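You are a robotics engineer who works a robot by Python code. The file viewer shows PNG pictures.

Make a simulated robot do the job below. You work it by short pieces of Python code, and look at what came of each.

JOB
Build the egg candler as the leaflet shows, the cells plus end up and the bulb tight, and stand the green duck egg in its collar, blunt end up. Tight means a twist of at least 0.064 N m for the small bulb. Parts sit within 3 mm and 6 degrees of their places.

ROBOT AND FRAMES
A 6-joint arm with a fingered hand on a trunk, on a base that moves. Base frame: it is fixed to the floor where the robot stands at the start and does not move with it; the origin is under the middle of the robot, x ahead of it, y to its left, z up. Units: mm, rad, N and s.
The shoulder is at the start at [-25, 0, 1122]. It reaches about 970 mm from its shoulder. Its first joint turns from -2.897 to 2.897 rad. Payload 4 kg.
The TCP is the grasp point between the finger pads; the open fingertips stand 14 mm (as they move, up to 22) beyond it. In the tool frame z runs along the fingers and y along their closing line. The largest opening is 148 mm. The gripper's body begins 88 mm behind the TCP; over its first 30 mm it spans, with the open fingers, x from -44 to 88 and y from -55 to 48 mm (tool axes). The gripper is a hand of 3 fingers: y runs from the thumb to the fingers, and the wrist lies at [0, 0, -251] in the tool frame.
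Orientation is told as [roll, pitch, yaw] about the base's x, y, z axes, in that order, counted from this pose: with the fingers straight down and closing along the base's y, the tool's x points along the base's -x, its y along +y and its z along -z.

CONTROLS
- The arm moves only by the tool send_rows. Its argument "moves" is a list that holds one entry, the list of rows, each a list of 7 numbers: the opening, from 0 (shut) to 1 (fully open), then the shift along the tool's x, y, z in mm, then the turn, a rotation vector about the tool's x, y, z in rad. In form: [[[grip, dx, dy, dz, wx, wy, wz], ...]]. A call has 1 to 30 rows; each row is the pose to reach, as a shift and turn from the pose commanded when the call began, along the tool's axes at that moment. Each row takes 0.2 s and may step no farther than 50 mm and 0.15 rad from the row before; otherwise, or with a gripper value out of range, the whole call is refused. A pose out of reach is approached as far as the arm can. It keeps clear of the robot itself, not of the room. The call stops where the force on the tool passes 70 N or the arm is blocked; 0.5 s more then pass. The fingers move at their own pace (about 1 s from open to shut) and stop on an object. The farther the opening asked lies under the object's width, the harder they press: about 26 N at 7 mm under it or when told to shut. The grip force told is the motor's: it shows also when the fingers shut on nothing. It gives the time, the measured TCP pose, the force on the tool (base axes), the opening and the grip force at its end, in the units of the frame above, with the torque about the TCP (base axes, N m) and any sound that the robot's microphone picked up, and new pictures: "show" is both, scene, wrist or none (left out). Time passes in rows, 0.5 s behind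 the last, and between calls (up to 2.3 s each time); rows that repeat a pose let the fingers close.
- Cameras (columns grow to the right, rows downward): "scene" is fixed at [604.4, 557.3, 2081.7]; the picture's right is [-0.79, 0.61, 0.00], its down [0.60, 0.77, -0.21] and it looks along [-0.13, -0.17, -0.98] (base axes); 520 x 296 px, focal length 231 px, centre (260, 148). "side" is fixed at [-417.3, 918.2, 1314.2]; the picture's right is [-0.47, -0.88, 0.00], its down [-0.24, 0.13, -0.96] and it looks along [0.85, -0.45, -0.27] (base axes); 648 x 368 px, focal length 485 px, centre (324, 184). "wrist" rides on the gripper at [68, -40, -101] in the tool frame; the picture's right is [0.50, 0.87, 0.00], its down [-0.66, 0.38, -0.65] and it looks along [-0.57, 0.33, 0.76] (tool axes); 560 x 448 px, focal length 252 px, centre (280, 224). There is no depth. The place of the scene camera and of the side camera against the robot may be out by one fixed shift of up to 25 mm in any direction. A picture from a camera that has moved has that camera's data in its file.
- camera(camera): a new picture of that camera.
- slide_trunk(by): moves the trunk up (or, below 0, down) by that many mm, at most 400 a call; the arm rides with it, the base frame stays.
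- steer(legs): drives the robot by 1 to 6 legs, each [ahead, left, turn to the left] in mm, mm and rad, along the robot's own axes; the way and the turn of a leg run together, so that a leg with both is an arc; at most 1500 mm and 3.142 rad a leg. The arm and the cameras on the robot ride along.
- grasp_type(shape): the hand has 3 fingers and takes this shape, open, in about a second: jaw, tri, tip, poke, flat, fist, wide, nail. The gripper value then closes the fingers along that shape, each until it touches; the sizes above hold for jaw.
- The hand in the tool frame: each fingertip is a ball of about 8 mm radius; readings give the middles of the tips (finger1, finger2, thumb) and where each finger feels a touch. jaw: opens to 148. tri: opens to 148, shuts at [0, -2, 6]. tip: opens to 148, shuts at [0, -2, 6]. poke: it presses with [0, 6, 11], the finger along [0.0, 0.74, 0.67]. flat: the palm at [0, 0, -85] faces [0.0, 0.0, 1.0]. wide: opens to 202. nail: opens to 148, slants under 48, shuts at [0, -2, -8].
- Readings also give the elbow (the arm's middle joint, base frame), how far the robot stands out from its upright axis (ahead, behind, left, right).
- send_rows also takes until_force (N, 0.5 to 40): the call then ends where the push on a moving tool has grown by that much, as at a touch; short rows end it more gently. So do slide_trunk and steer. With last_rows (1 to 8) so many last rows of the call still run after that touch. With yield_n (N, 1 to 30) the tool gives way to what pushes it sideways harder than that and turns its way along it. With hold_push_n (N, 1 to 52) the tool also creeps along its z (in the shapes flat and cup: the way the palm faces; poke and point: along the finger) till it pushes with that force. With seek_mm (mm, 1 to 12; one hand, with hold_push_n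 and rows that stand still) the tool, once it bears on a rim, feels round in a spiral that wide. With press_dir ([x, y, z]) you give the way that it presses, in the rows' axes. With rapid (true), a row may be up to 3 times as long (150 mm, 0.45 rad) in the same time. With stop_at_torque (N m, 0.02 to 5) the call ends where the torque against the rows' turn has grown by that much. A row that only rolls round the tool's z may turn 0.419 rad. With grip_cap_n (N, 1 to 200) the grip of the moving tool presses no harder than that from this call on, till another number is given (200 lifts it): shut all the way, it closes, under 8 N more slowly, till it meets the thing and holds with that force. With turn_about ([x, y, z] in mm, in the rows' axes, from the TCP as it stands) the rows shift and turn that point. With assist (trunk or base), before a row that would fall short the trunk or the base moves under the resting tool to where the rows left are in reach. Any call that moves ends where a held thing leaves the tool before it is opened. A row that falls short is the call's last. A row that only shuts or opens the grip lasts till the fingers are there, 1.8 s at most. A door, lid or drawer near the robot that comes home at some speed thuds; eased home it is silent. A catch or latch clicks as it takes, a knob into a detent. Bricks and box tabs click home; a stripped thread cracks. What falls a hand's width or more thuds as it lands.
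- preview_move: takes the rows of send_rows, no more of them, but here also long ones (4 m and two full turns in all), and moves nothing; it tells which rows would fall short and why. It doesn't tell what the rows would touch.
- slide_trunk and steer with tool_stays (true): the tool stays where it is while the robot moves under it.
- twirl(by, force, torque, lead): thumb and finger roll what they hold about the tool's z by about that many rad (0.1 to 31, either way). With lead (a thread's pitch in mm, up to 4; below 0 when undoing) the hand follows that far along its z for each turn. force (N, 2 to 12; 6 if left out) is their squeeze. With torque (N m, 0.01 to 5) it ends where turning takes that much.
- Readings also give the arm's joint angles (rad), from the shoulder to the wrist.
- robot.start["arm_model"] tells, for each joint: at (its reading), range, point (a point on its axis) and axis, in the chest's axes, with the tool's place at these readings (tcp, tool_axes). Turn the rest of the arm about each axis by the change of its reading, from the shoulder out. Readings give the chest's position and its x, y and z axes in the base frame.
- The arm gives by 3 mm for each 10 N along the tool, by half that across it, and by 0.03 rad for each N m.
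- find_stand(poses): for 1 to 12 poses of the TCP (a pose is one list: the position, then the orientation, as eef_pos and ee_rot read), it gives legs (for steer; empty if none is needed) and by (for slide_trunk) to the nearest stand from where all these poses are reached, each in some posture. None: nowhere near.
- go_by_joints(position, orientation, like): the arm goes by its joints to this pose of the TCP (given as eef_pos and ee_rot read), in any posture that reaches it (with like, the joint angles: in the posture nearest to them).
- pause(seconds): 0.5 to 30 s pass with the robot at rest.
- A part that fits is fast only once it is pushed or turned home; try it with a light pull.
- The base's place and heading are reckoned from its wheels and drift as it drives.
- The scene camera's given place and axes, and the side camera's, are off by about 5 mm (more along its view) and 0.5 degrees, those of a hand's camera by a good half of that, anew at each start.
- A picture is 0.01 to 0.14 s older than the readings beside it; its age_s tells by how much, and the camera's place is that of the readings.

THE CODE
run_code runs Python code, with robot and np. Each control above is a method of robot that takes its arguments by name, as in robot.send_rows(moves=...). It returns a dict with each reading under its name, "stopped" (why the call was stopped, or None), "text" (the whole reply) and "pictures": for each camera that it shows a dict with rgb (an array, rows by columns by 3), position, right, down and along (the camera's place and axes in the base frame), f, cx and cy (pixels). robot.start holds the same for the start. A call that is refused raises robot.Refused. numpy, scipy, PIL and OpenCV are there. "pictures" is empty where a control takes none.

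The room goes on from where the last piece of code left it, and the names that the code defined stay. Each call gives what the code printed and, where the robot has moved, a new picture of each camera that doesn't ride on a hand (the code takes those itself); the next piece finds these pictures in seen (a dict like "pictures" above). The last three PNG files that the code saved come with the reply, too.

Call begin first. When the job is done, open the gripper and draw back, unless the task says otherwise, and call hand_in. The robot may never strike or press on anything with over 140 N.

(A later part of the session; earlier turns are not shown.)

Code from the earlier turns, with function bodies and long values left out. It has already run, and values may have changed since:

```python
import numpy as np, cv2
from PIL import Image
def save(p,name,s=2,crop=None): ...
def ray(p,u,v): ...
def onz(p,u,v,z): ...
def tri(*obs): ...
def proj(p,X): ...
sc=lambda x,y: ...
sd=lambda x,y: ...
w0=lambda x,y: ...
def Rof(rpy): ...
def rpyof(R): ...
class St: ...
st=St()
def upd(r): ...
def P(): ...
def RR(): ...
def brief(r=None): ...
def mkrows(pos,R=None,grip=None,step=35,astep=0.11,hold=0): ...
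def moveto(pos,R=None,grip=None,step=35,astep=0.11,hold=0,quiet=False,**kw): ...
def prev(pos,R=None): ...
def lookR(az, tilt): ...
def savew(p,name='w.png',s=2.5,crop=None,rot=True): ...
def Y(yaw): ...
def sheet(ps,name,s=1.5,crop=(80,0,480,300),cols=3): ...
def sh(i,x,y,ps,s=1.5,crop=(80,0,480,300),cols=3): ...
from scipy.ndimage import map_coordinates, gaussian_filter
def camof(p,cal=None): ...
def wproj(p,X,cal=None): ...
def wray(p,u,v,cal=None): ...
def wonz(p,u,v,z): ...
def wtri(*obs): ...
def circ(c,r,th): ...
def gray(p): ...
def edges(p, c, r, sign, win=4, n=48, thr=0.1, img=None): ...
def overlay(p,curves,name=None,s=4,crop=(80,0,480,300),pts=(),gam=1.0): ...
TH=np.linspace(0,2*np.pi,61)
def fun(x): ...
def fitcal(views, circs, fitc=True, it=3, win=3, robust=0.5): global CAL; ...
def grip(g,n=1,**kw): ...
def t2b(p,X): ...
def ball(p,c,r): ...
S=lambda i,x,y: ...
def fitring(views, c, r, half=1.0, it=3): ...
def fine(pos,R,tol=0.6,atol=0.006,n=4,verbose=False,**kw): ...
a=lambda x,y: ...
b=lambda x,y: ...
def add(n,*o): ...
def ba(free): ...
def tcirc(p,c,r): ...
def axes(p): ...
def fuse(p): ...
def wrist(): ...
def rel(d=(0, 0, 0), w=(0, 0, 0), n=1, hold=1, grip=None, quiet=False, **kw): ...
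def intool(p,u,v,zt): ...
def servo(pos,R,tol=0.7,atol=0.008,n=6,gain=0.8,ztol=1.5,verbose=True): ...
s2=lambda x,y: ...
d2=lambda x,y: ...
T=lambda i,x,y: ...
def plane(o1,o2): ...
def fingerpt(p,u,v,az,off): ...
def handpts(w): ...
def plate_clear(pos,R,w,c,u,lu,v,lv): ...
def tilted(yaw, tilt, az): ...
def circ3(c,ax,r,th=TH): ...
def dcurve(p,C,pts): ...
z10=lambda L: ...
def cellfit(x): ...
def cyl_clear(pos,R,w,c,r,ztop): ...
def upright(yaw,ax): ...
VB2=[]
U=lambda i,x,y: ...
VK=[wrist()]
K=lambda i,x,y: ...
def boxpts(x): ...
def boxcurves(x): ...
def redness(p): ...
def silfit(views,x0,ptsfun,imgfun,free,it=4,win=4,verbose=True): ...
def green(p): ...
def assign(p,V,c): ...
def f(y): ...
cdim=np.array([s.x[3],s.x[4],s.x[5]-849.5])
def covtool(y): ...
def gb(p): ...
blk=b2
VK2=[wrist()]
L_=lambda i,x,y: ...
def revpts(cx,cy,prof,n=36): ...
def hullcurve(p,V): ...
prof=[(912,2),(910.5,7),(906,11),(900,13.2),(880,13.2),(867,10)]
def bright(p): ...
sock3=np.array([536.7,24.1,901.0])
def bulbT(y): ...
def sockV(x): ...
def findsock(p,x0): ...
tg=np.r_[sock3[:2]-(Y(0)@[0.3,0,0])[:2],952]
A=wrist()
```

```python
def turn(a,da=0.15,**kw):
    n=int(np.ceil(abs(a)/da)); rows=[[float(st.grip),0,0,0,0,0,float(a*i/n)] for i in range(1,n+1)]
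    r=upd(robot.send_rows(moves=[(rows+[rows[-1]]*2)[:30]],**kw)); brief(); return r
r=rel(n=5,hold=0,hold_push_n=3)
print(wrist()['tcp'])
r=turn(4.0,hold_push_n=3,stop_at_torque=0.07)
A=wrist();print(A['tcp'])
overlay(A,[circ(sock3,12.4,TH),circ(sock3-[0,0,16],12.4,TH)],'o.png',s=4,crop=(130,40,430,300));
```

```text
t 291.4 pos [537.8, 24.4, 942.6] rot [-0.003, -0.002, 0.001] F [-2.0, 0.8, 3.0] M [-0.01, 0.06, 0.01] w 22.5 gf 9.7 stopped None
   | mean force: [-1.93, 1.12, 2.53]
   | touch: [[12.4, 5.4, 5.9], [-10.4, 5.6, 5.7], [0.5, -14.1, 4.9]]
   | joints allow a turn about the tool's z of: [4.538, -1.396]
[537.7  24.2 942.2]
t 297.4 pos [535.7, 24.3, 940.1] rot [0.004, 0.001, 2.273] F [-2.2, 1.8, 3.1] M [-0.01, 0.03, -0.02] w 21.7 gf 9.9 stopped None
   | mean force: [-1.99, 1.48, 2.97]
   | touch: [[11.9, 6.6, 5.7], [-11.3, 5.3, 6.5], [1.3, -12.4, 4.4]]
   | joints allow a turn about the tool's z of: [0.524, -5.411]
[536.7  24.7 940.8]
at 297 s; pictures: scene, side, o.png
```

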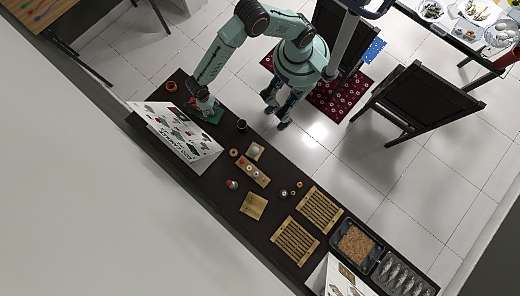

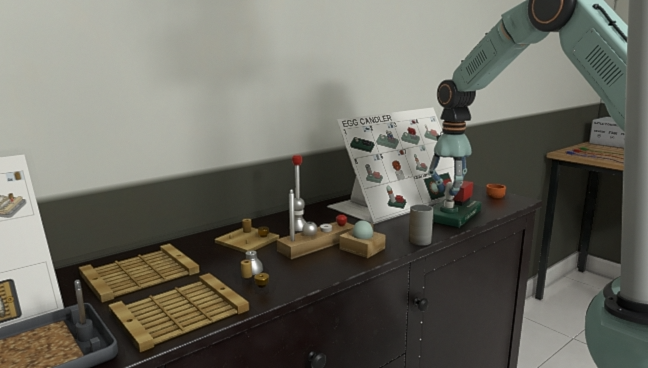

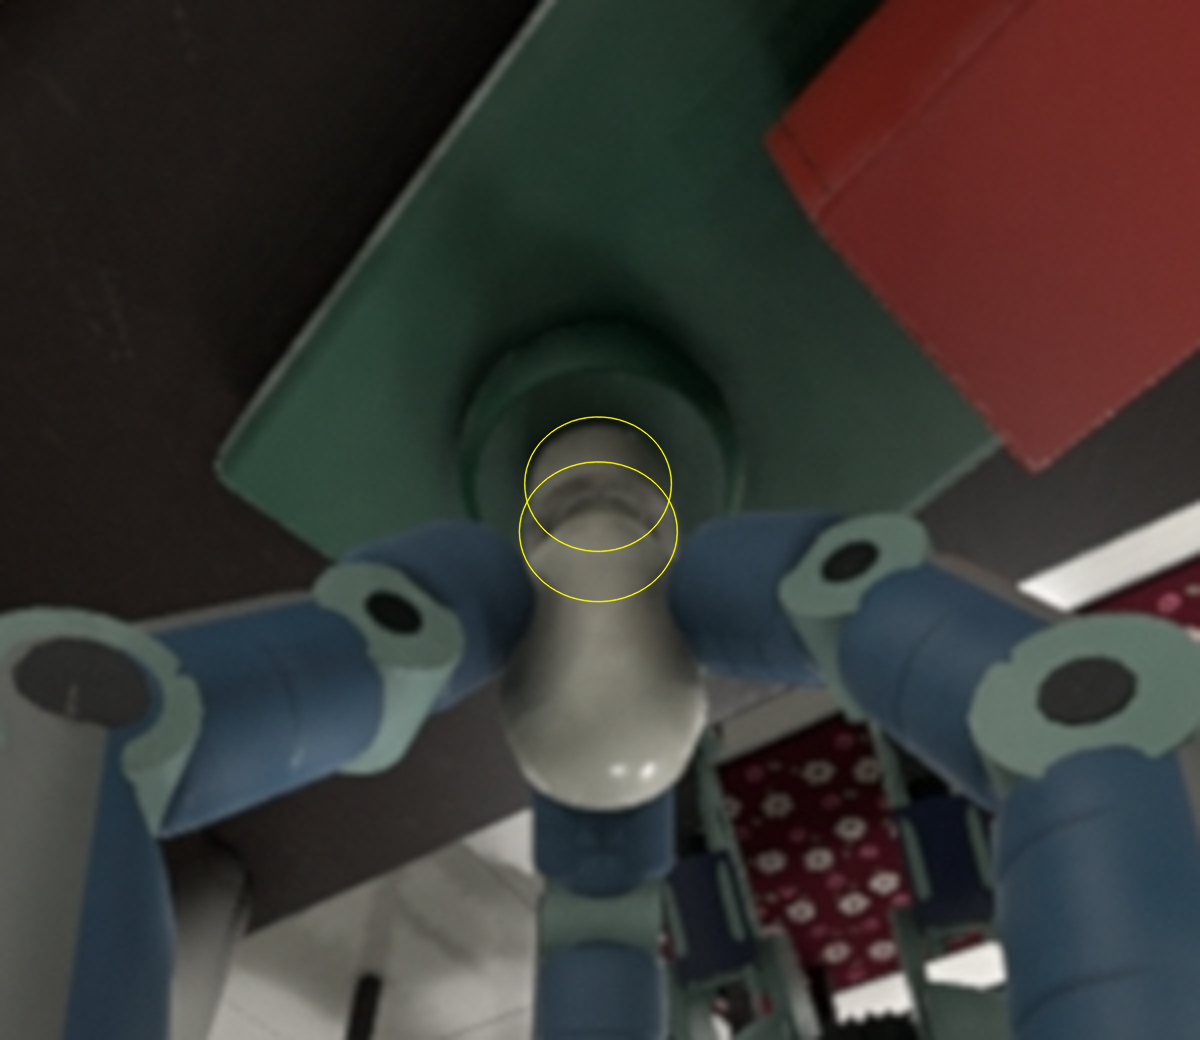

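```python
r=rel([-0.6,0.45,2.2],n=4,hold=4)
print(wrist()['tcp'])
```

```text
t 299.1 pos [535.7, 24.5, 940.4] rot [0.005, -0.001, 2.275] F [-3.3, 0.8, -1.4] M [-0.04, 0.01, 0.03] w 21.6 gf 10.1 stopped None
   | mean force: [-2.55, 0.19, -1.02]
   | touch: [[12.0, 5.9, 6.4], [-11.2, 5.9, 6.4], [0.7, -12.0, 5.3]]
   | joints allow a turn about the tool's z of: [0.524, -5.411]
[536.7  25.  941.1]
at 299 s; pictures: scene, side
```

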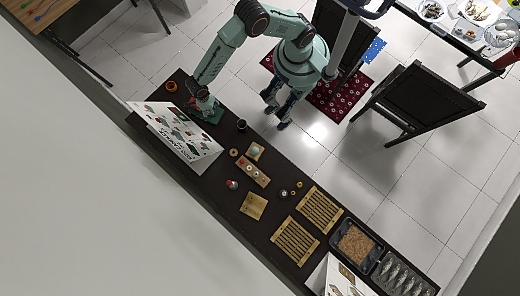

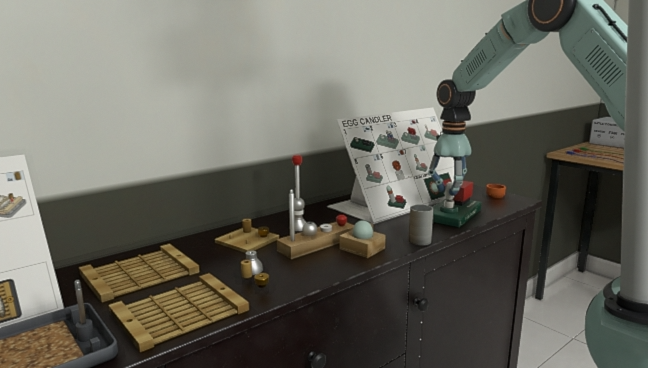

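```python
r=rel([-0.6,0,0.9],n=2,hold=4)
r=rel([0,0,-1.5],n=2,hold=1,quiet=True)
grip(0.26,n=2)
r=turn(-4.0,da=0.3)
A=servo([536.6,24.6,940.5],Y(0.0),tol=0.7,n=3)
overlay(A,[circ(sock3,12.4,TH),hullcurve(A,revpts(sock3[0],sock3[1],[(z+43.0,r) for z,r in prof]))],'o.png',s=5,crop=(170,90,390,280));
```

```text
t 300.4 pos [536.0, 24.2, 941.5] rot [0.006, -0.003, 2.278] F [-2.0, 1.7, -3.7] M [0.03, -0.01, 0.0] w 21.4 gf 10.0 stopped None
   | mean force: [-2.3, 1.56, -3.73]
   | touch: [[12.4, 6.4, 6.1], [-10.5, 6.1, 5.4], [1.3, -13.0, 6.7]]
   | joints allow a turn about the tool's z of: [0.524, -5.411]
t 305.6 pos [536.8, 23.6, 942.8] rot [-0.003, 0.001, -0.001] F [-0.8, 0.3, -0.5] M [0.0, -0.01, -0.01] w 38.4 gf 0.1 stopped None
   | mean force: [0.3, -0.3, 0.01]
   | joints allow a turn about the tool's z of: [4.538, -1.396]
  err [ 0.9 -0.6  1.8] [-2.6  0.6 -1.3]
  err [-0.2  0.4  1.2] [-3.3  0.5 -5.3]
at 306 s; pictures: scene, side, o.png
```

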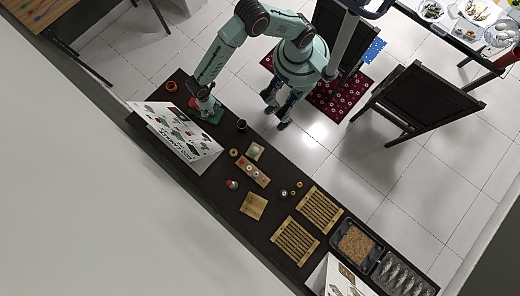

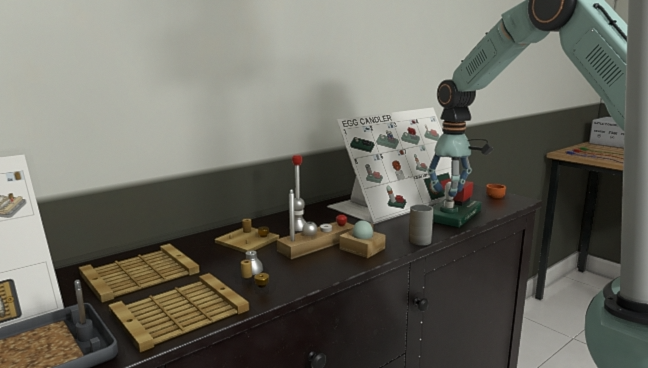

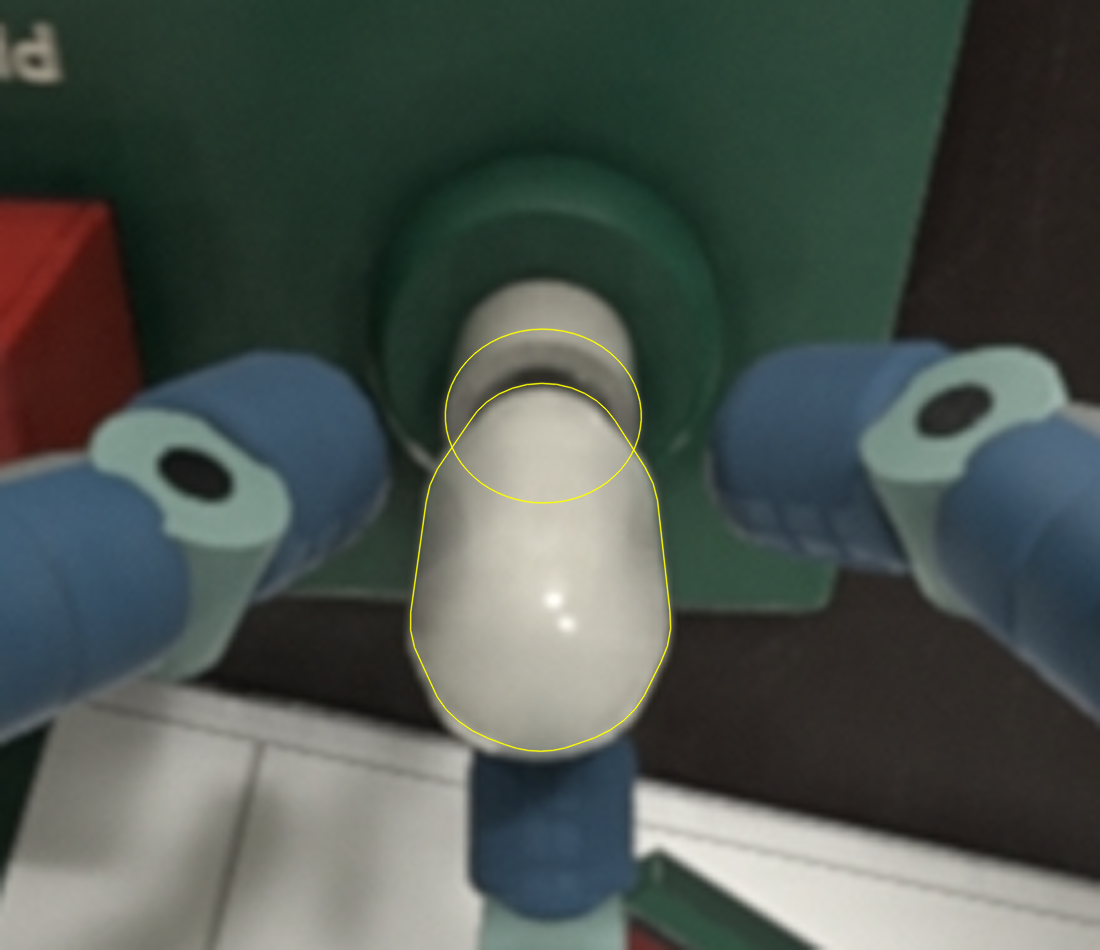

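```python
r=upd(robot.twirl(by=14,force=8,torque=0.085,lead=2.8)); print(r['text'])
A=wrist();print(A['tcp'])
overlay(A,[circ(sock3,12.4,TH),hullcurve(A,revpts(sock3[0],sock3[1],[(z+43.0,r_) for z,r_ in prof]))],'o.png',s=5,crop=(170,90,390,280));
save(robot.camera(camera='side')['pictures']['side'],'side.png',10,(410,150,500,230))
```

```text
time_s: 355.3
eef_pos: [536.1, 24.5, 933.1]
ee_rot: [-0.006, -0.005, -1.441]
wrist_force: [-0.7, -0.3, -1.1]
mean force: [0.19, 0.16, 0.05]
moment: [-0.01, 0.0, 0.0]
width: 31.6
gripper_force: 0.1
shape: tip
fingertips: [[20.4, 10.8, 6.2], [-19.2, 12.1, 5.4], [0.0, -22.8, 5.4]]
joint angles: [0.026, 0.576, 0.0, 1.567, -0.002, 0.867, -0.148]
elbow: [250.3, 33.4, 1379.5]
trunk travel left (down, up): [-272.0, 45.0]
robot x, y, heading: [3.4, 37.4, 0.002]
stands out: [584.0, 280.0, 340.0, 260.0]
chest position: [-51.7, 37.0, 1126.1]
chest axes: [[0.9908, 0.0038, -0.1355], [-0.0038, 1.0, 0.0], [0.1355, 0.0005, 0.9908]]
fingers rolled: 13.998
strokes: 6
[536.6  24.6 933.7]
at 355 s; pictures: scene, side, o.png, side.png
```

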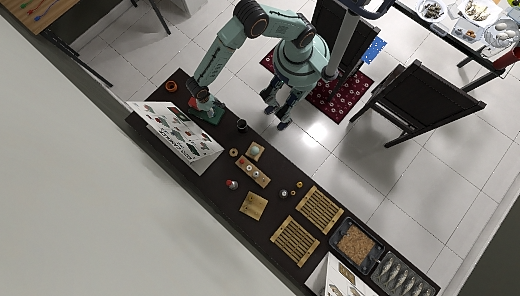

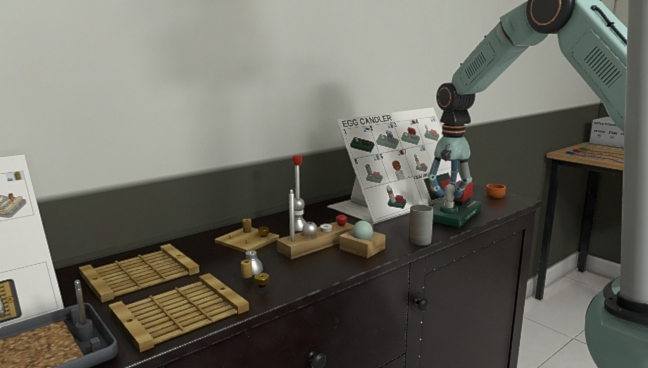

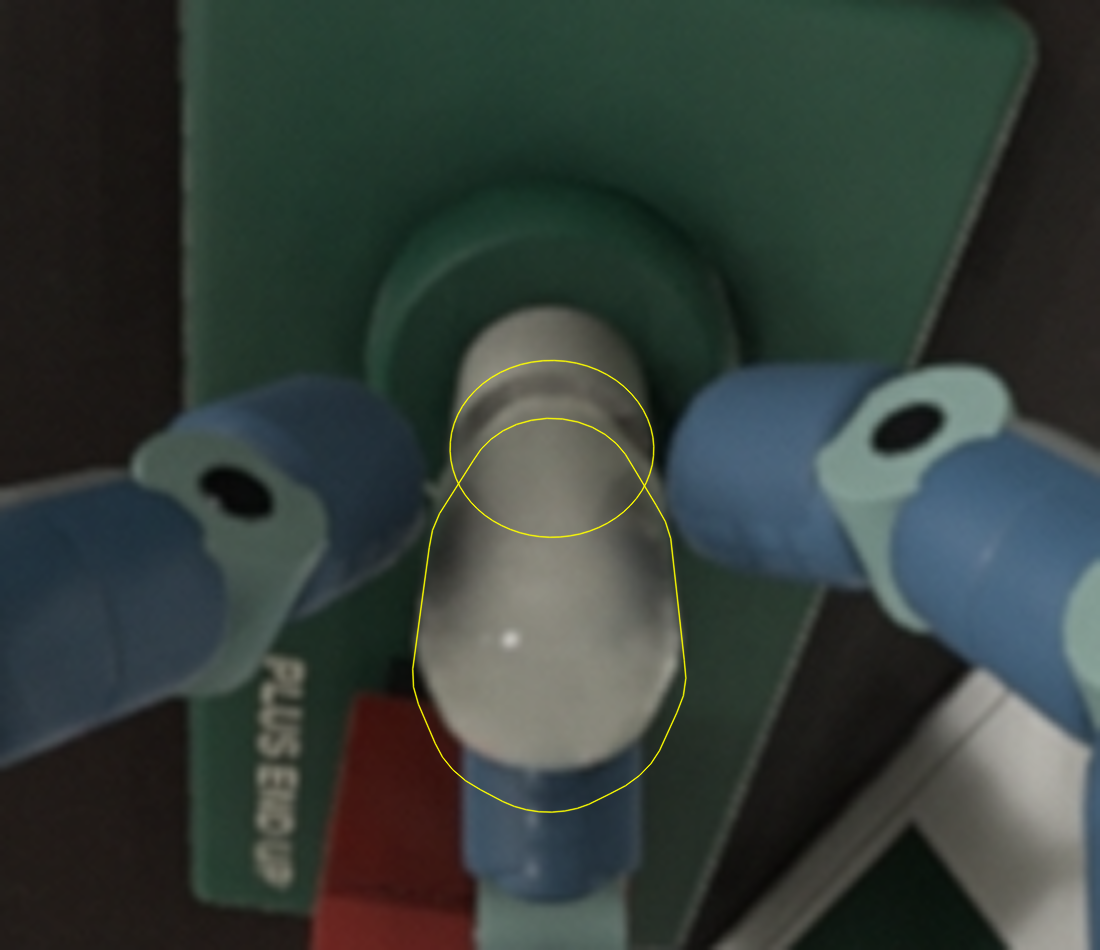

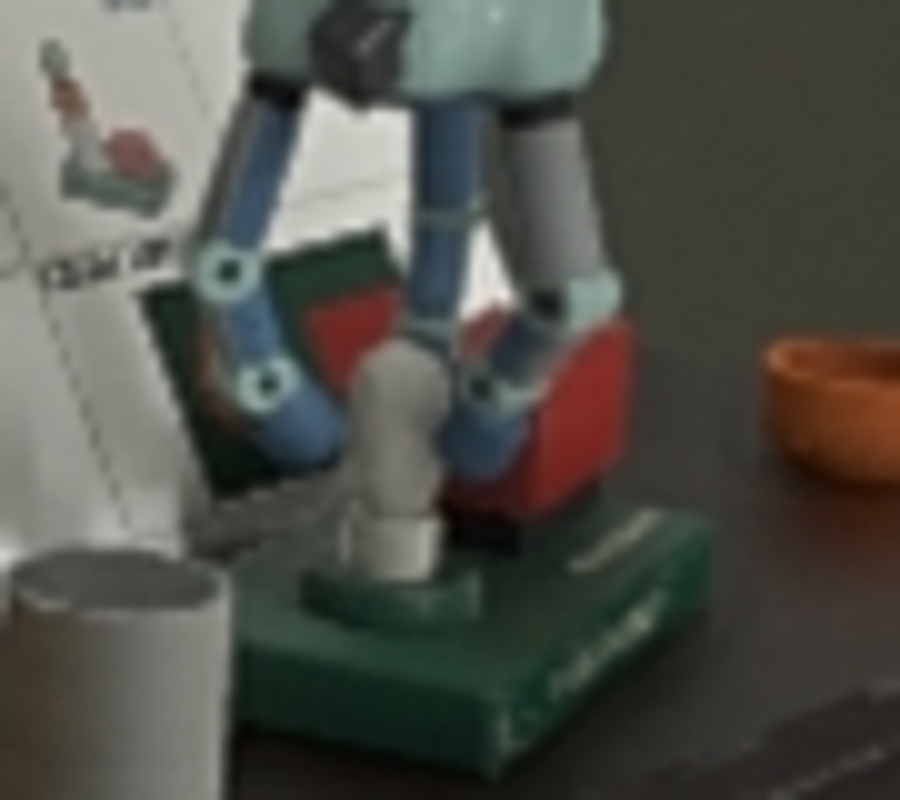

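```python
r=upd(robot.twirl(by=9,force=8,torque=0.085,lead=2.8)); print(r['text'])
A=wrist();print(A['tcp'])
def bulbz(p,z0):
    return silfit([p],[z0],lambda x:revpts(536.6,24.6,[(z+x[0],r_) for z,r_ in prof[:4]]),bright,[1],win=3,verbose=False)
overlay(A,[circ(sock3,12.4,TH),hullcurve(A,revpts(sock3[0],sock3[1],[(z+35.0,r_) for z,r_ in prof]))],'o.png',s=5,crop=(170,90,390,280));
save(robot.camera(camera='side')['pictures']['side'],'side.png',10,(410,150,500,230))
```

```text
time_s: 370.0
eef_pos: [536.7, 23.8, 931.9]
ee_rot: [-0.006, -0.01, -1.695]
wrist_force: [0.1, -0.1, 0.5]
mean force: [-0.02, 0.38, 0.2]
moment: [0.01, 0.02, 0.01]
width: 32.6
gripper_force: 0.1
shape: tip
fingertips: [[22.3, 12.0, 5.9], [-20.7, 13.2, 6.0], [-0.5, -24.6, 5.4]]
joint angles: [0.024, 0.578, 0.0, 1.571, -0.005, 0.864, 0.108]
elbow: [253.7, 31.2, 1377.8]
trunk travel left (down, up): [-272.0, 45.0]
robot x, y, heading: [3.4, 37.4, 0.002]
stands out: [583.0, 280.0, 340.0, 260.0]
chest position: [-51.7, 37.0, 1126.1]
chest axes: [[0.9908, 0.0038, -0.1355], [-0.0038, 1.0, 0.0], [0.1355, 0.0005, 0.9908]]
fingers rolled: 0.855
strokes: 2
stopped: the twist at the wrist rose to the torque asked for
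[536.3  24.2 932.4]
at 370 s; pictures: scene, side, o.png, side.png
```

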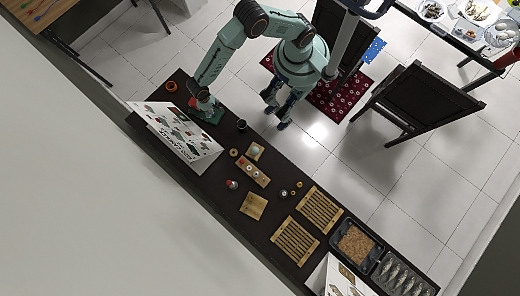

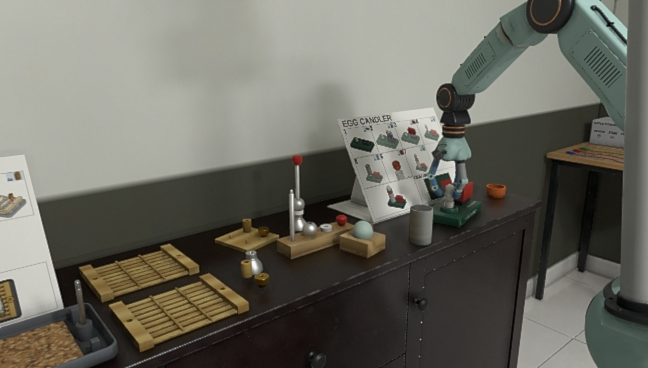

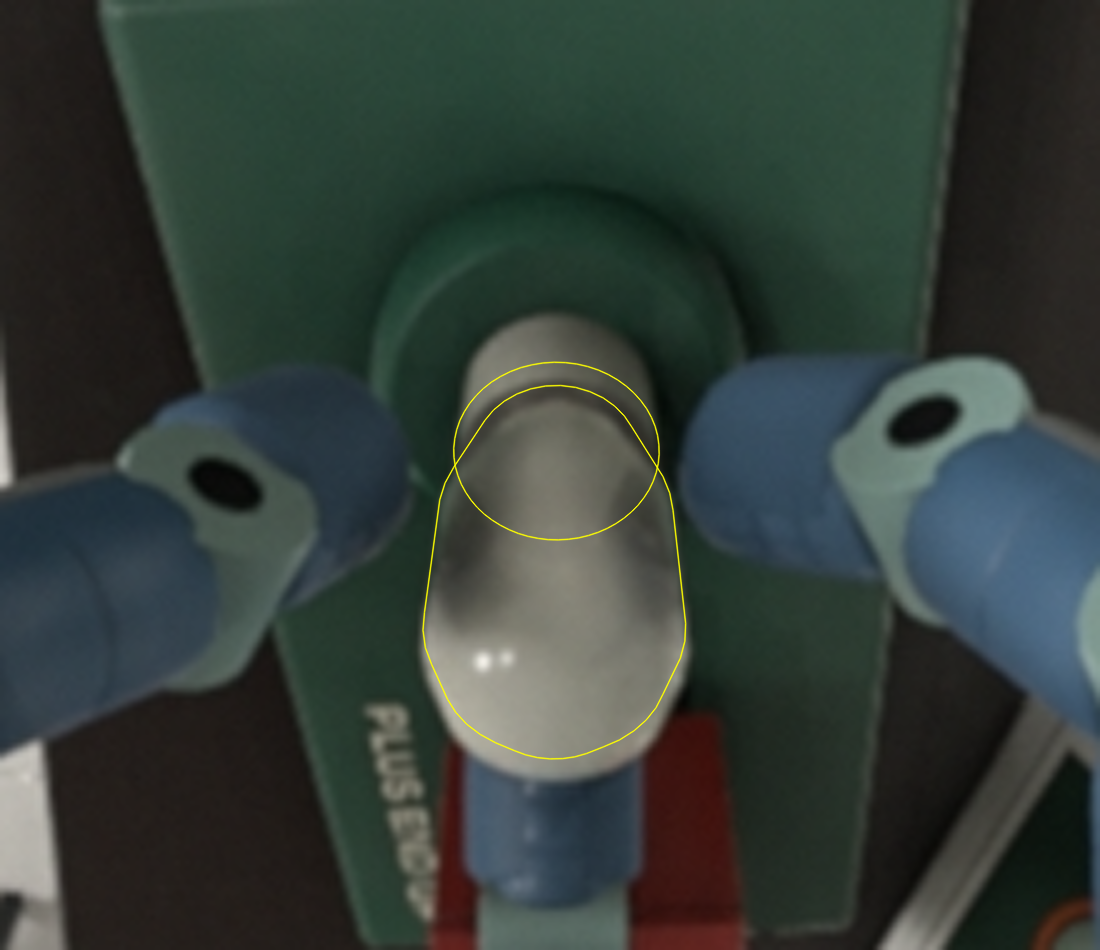

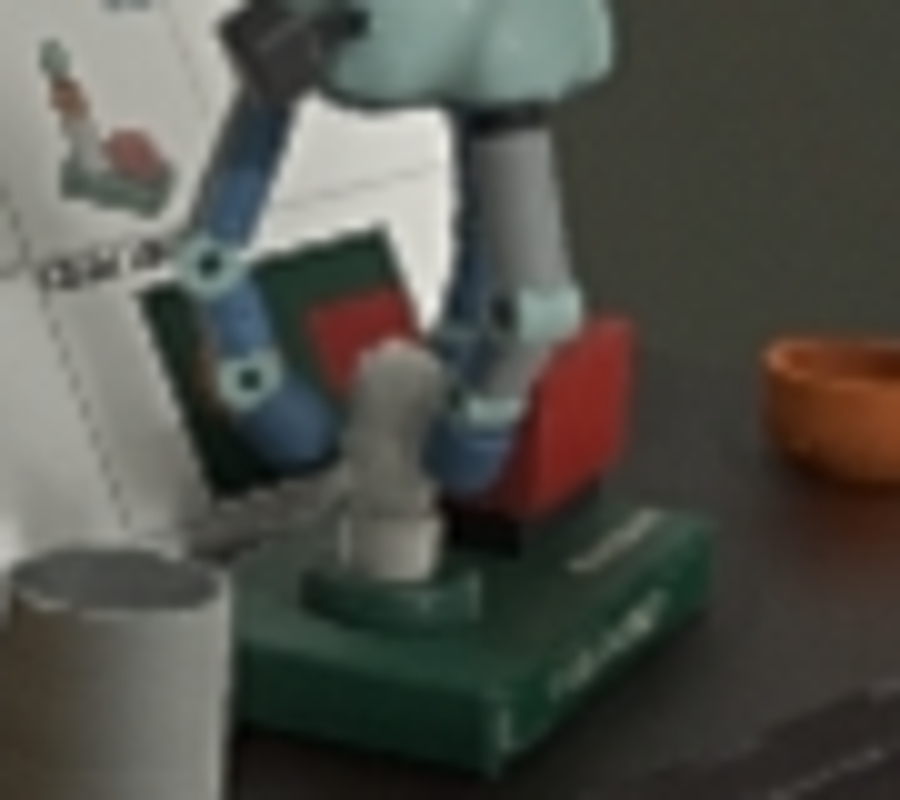

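```python
def meanM(n=12):
    M=[];F=[]
    for i in range(n):
        r=upd(robot.pause(seconds=0.5));M.append(r['moment']);F.append(r['wrist_force'])
        if 'heard' in r['text']: print(r['text'])
    return np.mean(M,0),np.std(M,0)[2]/np.sqrt(n),np.mean(F,0)
print('open',meanM(16)[0]*1000)
rel([0.3,0.3,2],hold=1,quiet=True)
grip(0.0,n=2,grip_cap_n=6); grip(0.0,n=2,grip_cap_n=12); brief()
m,se,F=meanM(12);print('held',m*1000,se*1000,F)
for i in range(14):
    r=upd(robot.send_rows(moves=[[[0.,0,0,0,0,0,0.025]]]))
    if 'heard' in r['text']: print(r['text'])
    m,se,F=meanM(12);print(i,st.r['ee_rot'][2],'Mz mNm',round(m[2]*1000),'+-',round(se*1000),F)
    if abs(m[2])>0.088: break
```

```text
open [-4.4 -0.6  1.9]
t 380.7 pos [536.0, 24.4, 934.0] rot [-0.008, -0.009, -1.695] F [-1.4, 1.0, 0.7] M [0.02, 0.01, 0.0] w 20.0 gf 11.8 stopped None
   | mean force: [-1.25, 1.34, 0.08]
   | touch: [[11.3, 6.8, 5.8], [-10.1, 7.3, 5.2], [0.2, -12.0, 6.3]]
   | joints allow a turn about the tool's z of: [2.793, -2.967]
held [ 30.8  25.8 -22.5] 5.667279378639768 [-1.9  1.3 -0.2]
0 -1.72 Mz mNm 26 +- 6 [-1.   0.1 -0.1]
1 -1.743 Mz mNm 74 +- 8 [-1.3 -0.2 -2.8]
2 -1.766 Mz mNm 131 +- 7 [-1.  -0.2 -3.6]
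at 408 s; pictures: scene, side
```

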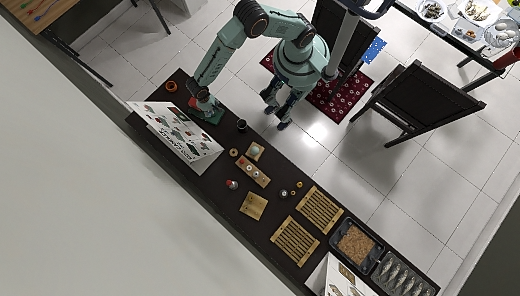

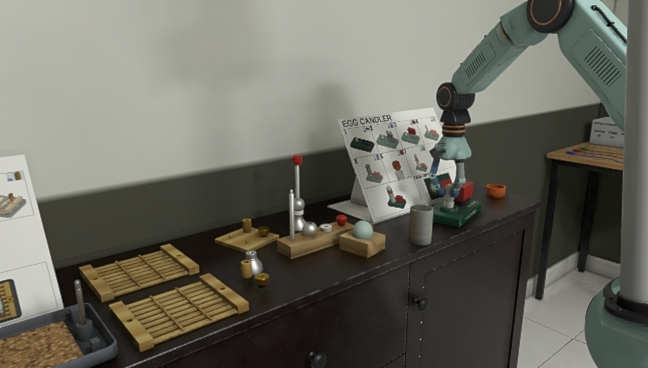

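```python
grip(0.0,n=2,grip_cap_n=5,)
r=grip(0.26,n=2); brief()
rel([0,0,60],n=5,hold=1,quiet=True)
r=upd(robot.grasp_type(shape='jaw')); st.grip=1.0
VK3=[]
moveto([536,30,1010],Y(-1.75),hold=2,quiet=True); VK3.append(wrist())
moveto([536,30,1010],Y(-0.2),hold=2,quiet=True); VK3.append(wrist())
VT=[]
moveto([470,170,1040],Y(-0.2),quiet=True)
for yaw,pp in [(0.4,[455,190,1010]),(-1.0,[455,190,1010]),(-2.5,[455,190,1010])]:
    moveto(pp,Y(yaw),hold=2,quiet=True); VT.append(wrist())
sheet(VK3+VT,'sheet.png')
print(fitring(VT,[450.5,189.6,935.3],26))
```

```text
t 409.7 pos [534.8, 24.6, 936.3] rot [-0.008, -0.007, -1.767] F [-0.7, 1.0, 0.8] M [0.02, -0.01, -0.02] w 39.3 gf 0.0 stopped None
   | mean force: [-0.39, -0.25, -0.97]
   | joints allow a turn about the tool's z of: [2.793, -3.142]
(array([449.2, 190. , 935.2]), np.float64(24.669833959011903), np.float64(27.732648394305603), np.float64(0.3435905104216861))
at 427 s; pictures: scene, side, sheet.png
```

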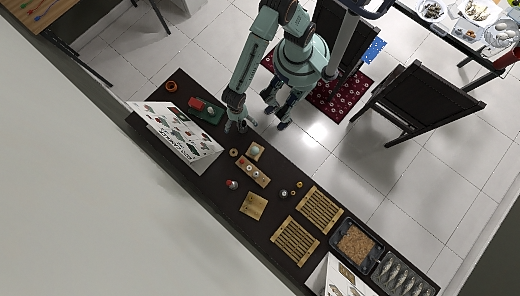

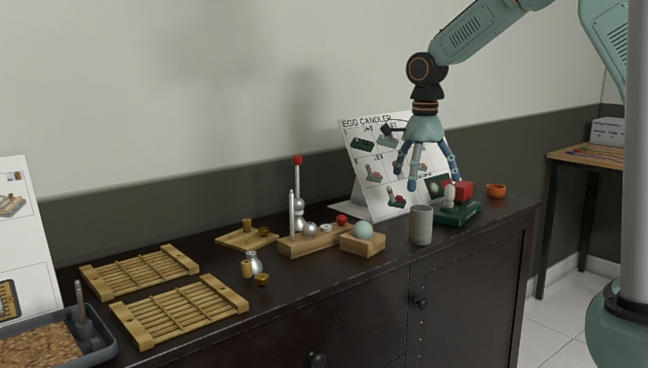

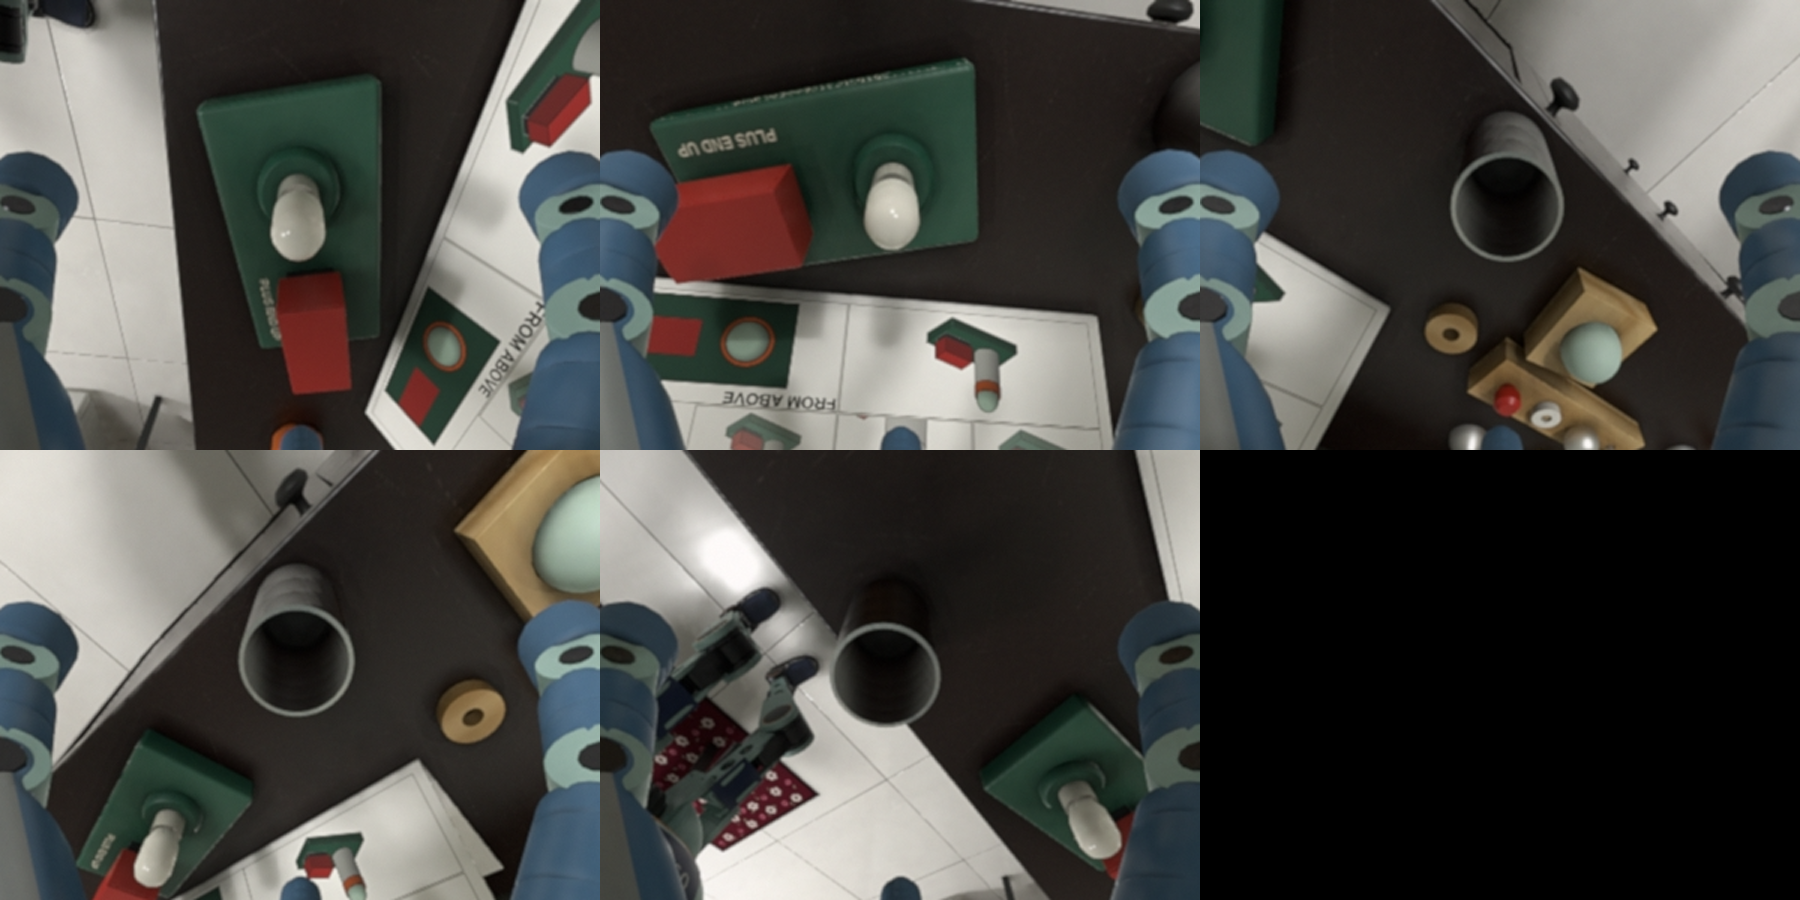

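```python
tube=np.array([449.2,190.0,935.2]); yawT=-0.576
moveto([tube[0],tube[1],1000],Y(yawT),grip=0.55,quiet=True)
A=servo([tube[0],tube[1],965],Y(yawT),tol=1.0,n=3)
print(fitring([A],tube,26.2,half=1.5))
r=rel(np.r_[tube[:2],925]-A['tcp'],n=8,hold=2,until_force=2.5)
A=servo(np.r_[tube[:2],925],Y(yawT),tol=0.9,n=2)
grip(62/148,n=1,grip_cap_n=5)
r=grip(0.0,n=2,grip_cap_n=5); brief()
r=grip(0.0,n=3,grip_cap_n=16); brief()
B=wrist(); zgT=B['tcp'][2]; print(B['tcp'])
ims=[overlay(p,[circ(tube,27.7,TH),circ(np.r_[tube[:2],849.5],27.7,TH)],s=3,crop=(130,40,430,340),gam=0.7) for p in [A,B]]
Image.fromarray(np.hstack(ims)).save('o.png')
```

```text
err [-0.7  0.6 34.2] [ 1.8 -1.   1.4]
  err [-0.1 -1.1  0.9] [ 0.4  0.9 -1.2]
  err [-0.2  0.3 -1.9] [ 1.5  0.9 -1.4]
  err [-1.1  0.   1.1] [ 1.1 -0.3  0. ]
(array([ 375.1,  194.3, 1054.6]), np.float64(2.3079447047876434), np.float64(2.559878127245267), np.float64(0.14171426246700677))
t 435.5 pos [450.1, 189.7, 925.9] rot [0.0, 0.001, -0.577] F [-0.5, -0.3, 0.5] M [0.0, 0.04, 0.0] w 80.8 gf 0.1 stopped None
   | mean force: [0.06, 0.04, 0.17]
   | joints allow a turn about the tool's z of: [3.665, -2.269]
  err [ 1.3 -0.5  0.9] [ 0.8  0.4 -1.1]
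  err [-0.3  1.6 -0.3] [ 0.3  0.6 -0.3]
  err [-0.3 -0.2  0. ] [ 0.9  0.  -0.4]
t 439.1 pos [449.2, 190.4, 924.9] rot [0.0, 0.001, -0.577] F [0.4, -0.4, -0.1] M [-0.02, 0.02, 0.0] w 50.5 gf 4.8 stopped None
   | mean force: [-0.11, -0.13, 0.13]
   | touch: [[23.8, 15.7, 6.0], [-22.9, 13.9, 6.3], [-0.1, -25.2, 5.7]]
   | joints allow a turn about the tool's z of: [3.665, -2.269]
t 439.8 pos [450.2, 190.8, 926.3] rot [0.0, 0.001, -0.577] F [0.8, 0.8, -0.3] M [0.03, 0.0, 0.04] w 49.5 gf 15.5 stopped None
   | mean force: [-0.36, 0.1, -0.15]
   | touch: [[25.0, 15.1, 4.8], [-24.2, 14.4, 4.9], [0.7, -24.6, 5.2]]
   | joints allow a turn about the tool's z of: [3.665, -2.269]
[450.1 190.5 926.6]
at 440 s; pictures: scene, side, o.png
```

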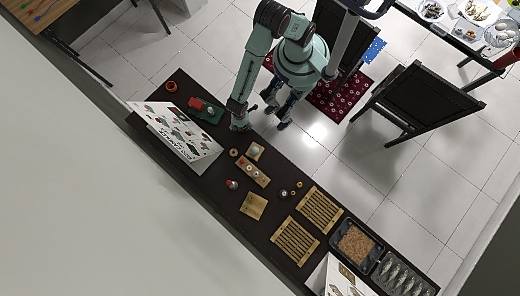

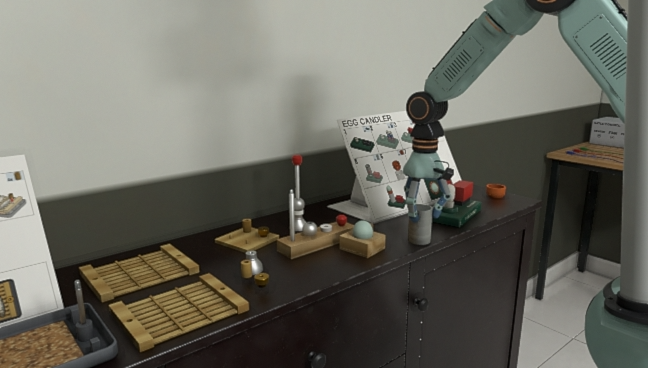

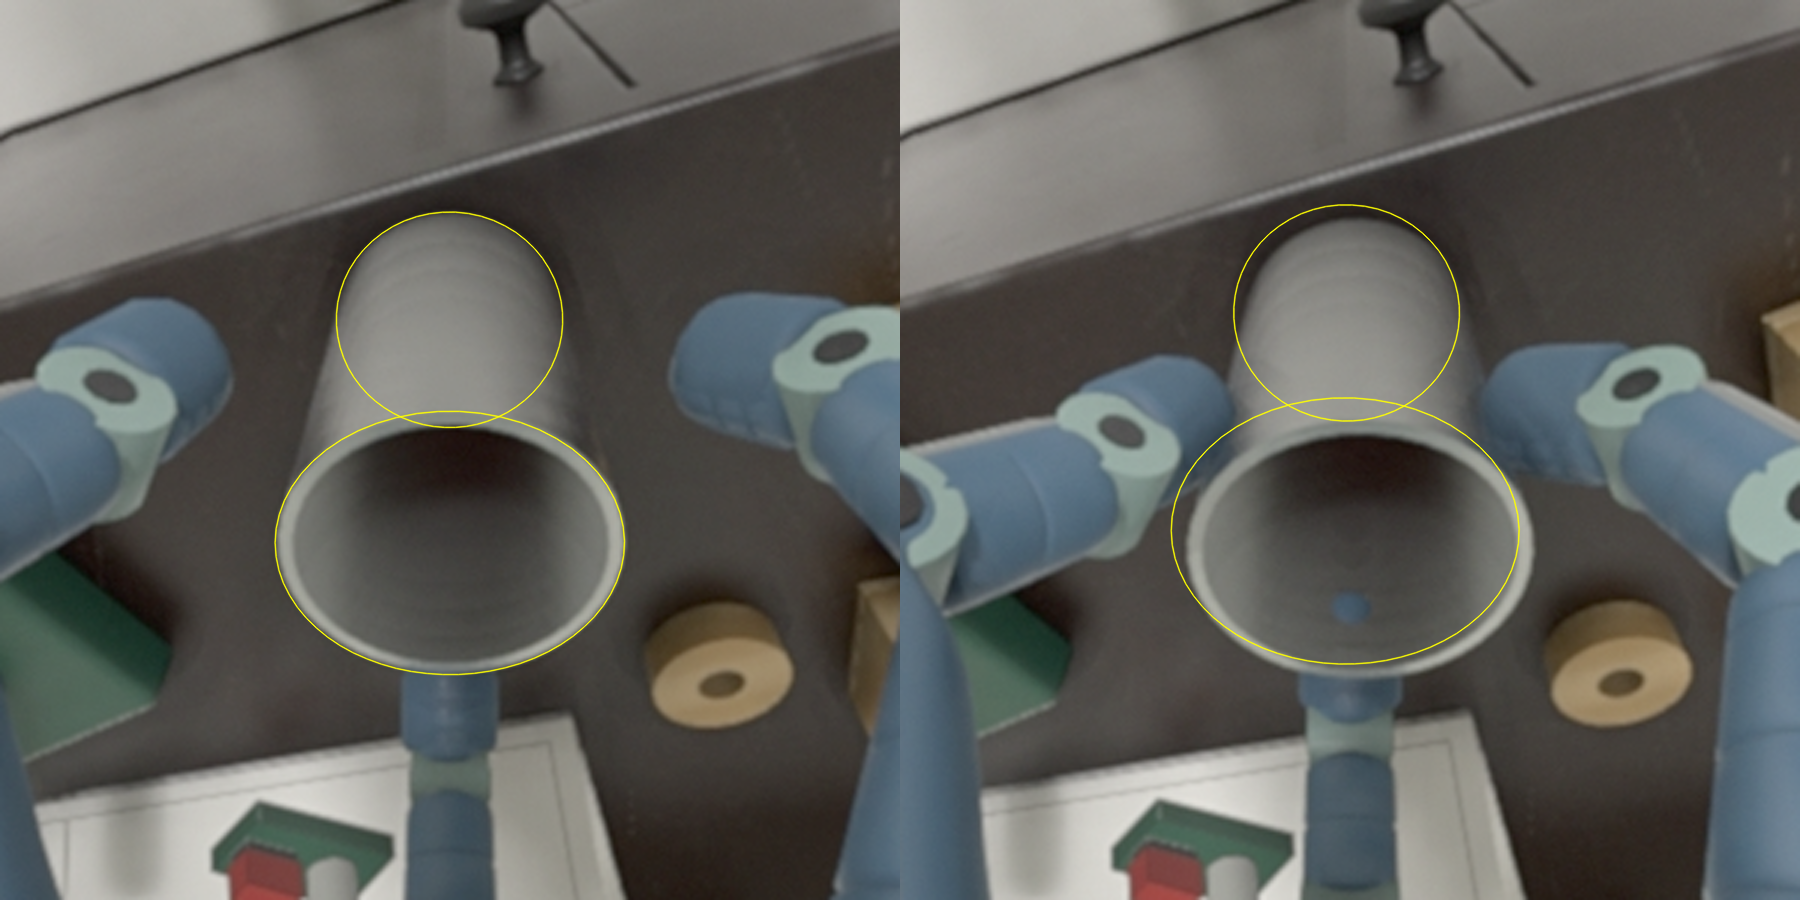

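```python
zgT=925.2
r=rel([0,0,25],n=5,hold=1,grip_cap_n=12)
r=rel([0,0,100],n=4,hold=0,quiet=True)
moveto([536.6,24.6,1048],Y(yawT),step=25,quiet=True)
A=servo([536.6,24.6,1045],Y(yawT),tol=1.2,n=2); brief()
def tubefit(p,y0):
    y=np.array(y0,float)
    for it in range(3):
        def geo(y):
            ax=np.array([y[3],y[4],1]);ax/=np.linalg.norm(ax);return y[:3],ax
        c,ax=geo(y);E=[]
        g=gray(p)
        for k,(dz,rr,sg,angs) in enumerate([(0,27.7,-1,np.r_[np.arange(-80,-20,6),np.arange(-160,-100,6),np.arange(-100,-80,6)]),(0,24.7,1,np.arange(0,360,8)),(85.7,27.7,-1,np.arange(0,360,5))]):
            pass
    return y
overlay(A,[tcirc(A,[0.4,1.6,-10],27.7),tcirc(A,[0.4,1.6,75.7],27.7),circ(np.r_[sock3[:2],875],24,TH),circ(np.r_[sock3[:2],885],24,TH)],'o.png',s=5,crop=(160,30,400,290),gam=0.7);
```

```text
t 441.1 pos [450.1, 188.2, 951.1] rot [0.0, 0.001, -0.577] F [0.2, -0.1, -0.3] M [0.01, 0.01, -0.02] w 49.5 gf 11.8 stopped None
   | touch: [[24.2, 15.5, 4.8], [-23.6, 14.3, 5.3], [-0.4, -25.0, 4.6]]
   | joints allow a turn about the tool's z of: [3.665, -2.269]
  err [-0.7 -1.9 -0.7] [ 3.9  0.8 -1.6]
  err [-0.9 -0.7  0.1] [ 0.7 -0.2  0.8]
t 445.0 pos [535.7, 23.6, 1045.0] rot [0.001, 0.001, -0.576] F [0.4, -1.1, 0.5] M [0.01, 0.01, 0.01] w 49.5 gf 12.0 stopped None
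   | mean force: [-0.01, 0.03, -0.36]
   | touch: [[23.5, 15.1, 5.2], [-24.0, 14.3, 5.3], [0.2, -24.9, 5.5]]
   | joints allow a turn about the tool's z of: [4.014, -1.92]
at 445 s; pictures: scene, side, o.png
```

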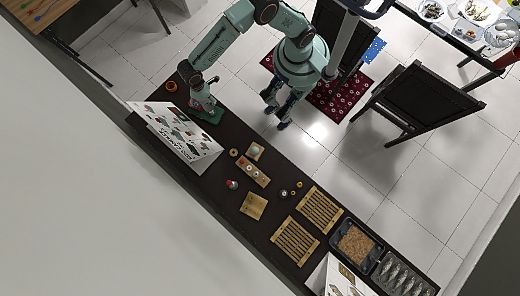

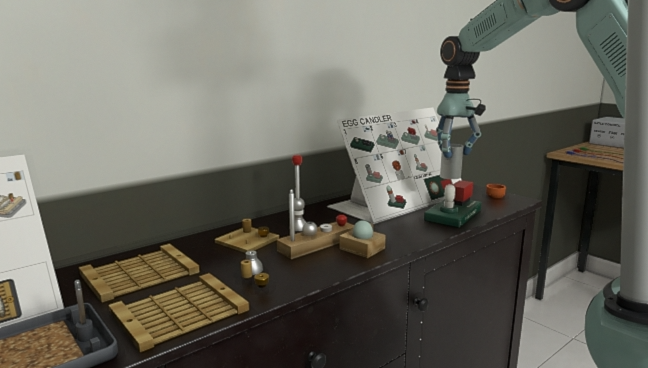

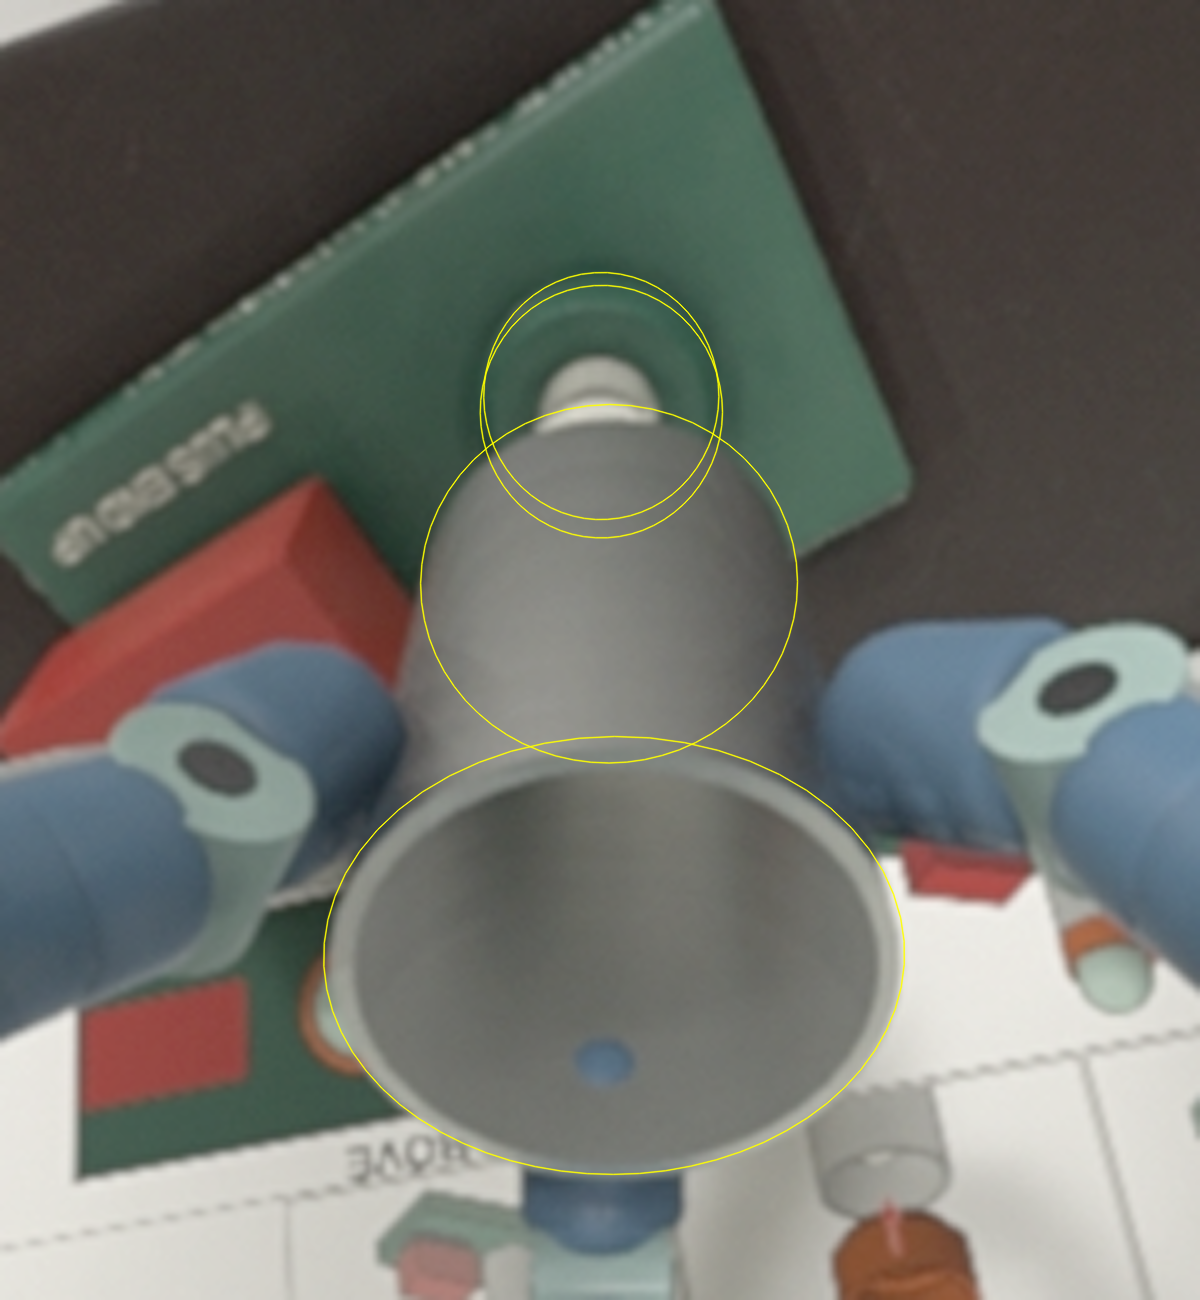

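```python
offT=np.array([-0.6,2.1,0]); axis=np.array([536.7,24.5,0])
tg=axis-Y(yawT)@offT
A=servo(tg+[0,0,1040],Y(yawT),tol=1.0,n=2)
r=rel(tg+[0,0,968]-A['tcp'],n=14,hold=2,until_force=2.5)
A=servo(tg+[0,0,966],Y(yawT),tol=0.6,n=4)
overlay(A,[tcirc(A,[-0.6,2.1,75.7],27.5),circ(axis+[0,0,875],24,TH),circ(axis+[0,0,885],24,TH)]+boxcurves(np.r_[blk[:3],cdim[:2],888,928])[:2],'o.png',s=5,crop=(160,30,400,290),gam=0.7);
save(robot.camera(camera='side')['pictures']['side'],'side.png',10,(410,150,500,230))
```

```text
err [0.7 0.8 5.1] [ 0.7 -0.2  0.8]
  err [0.5 1.4 0.3] [1.2 1.  0.3]
  err [ 0.6 -0.3  0.4] [1.5 0.5 0.7]
t 449.9 pos [533.2, 24.4, 969.4] rot [0.001, 0.002, -0.576] F [-0.8, 0.1, -1.0] M [0.0, 0.01, -0.02] w 48.5 gf 12.0 stopped None
   | mean force: [-0.17, 0.44, -0.85]
   | touch: [[24.0, 14.9, 5.4], [-22.5, 15.0, 4.5], [0.0, -25.0, 5.3]]
   | joints allow a turn about the tool's z of: [4.014, -1.92]
  err [-1.4  1.6  2.9] [ 1.5  1.6 -0.3]
  err [ 1.6 -0.4 -0.4] [ 1.8  1.5 -0.9]
  err [-0.4  0.4  0.9] [ 2.3 -0.7  0.2]
at 451 s; pictures: scene, side, o.png, side.png
```

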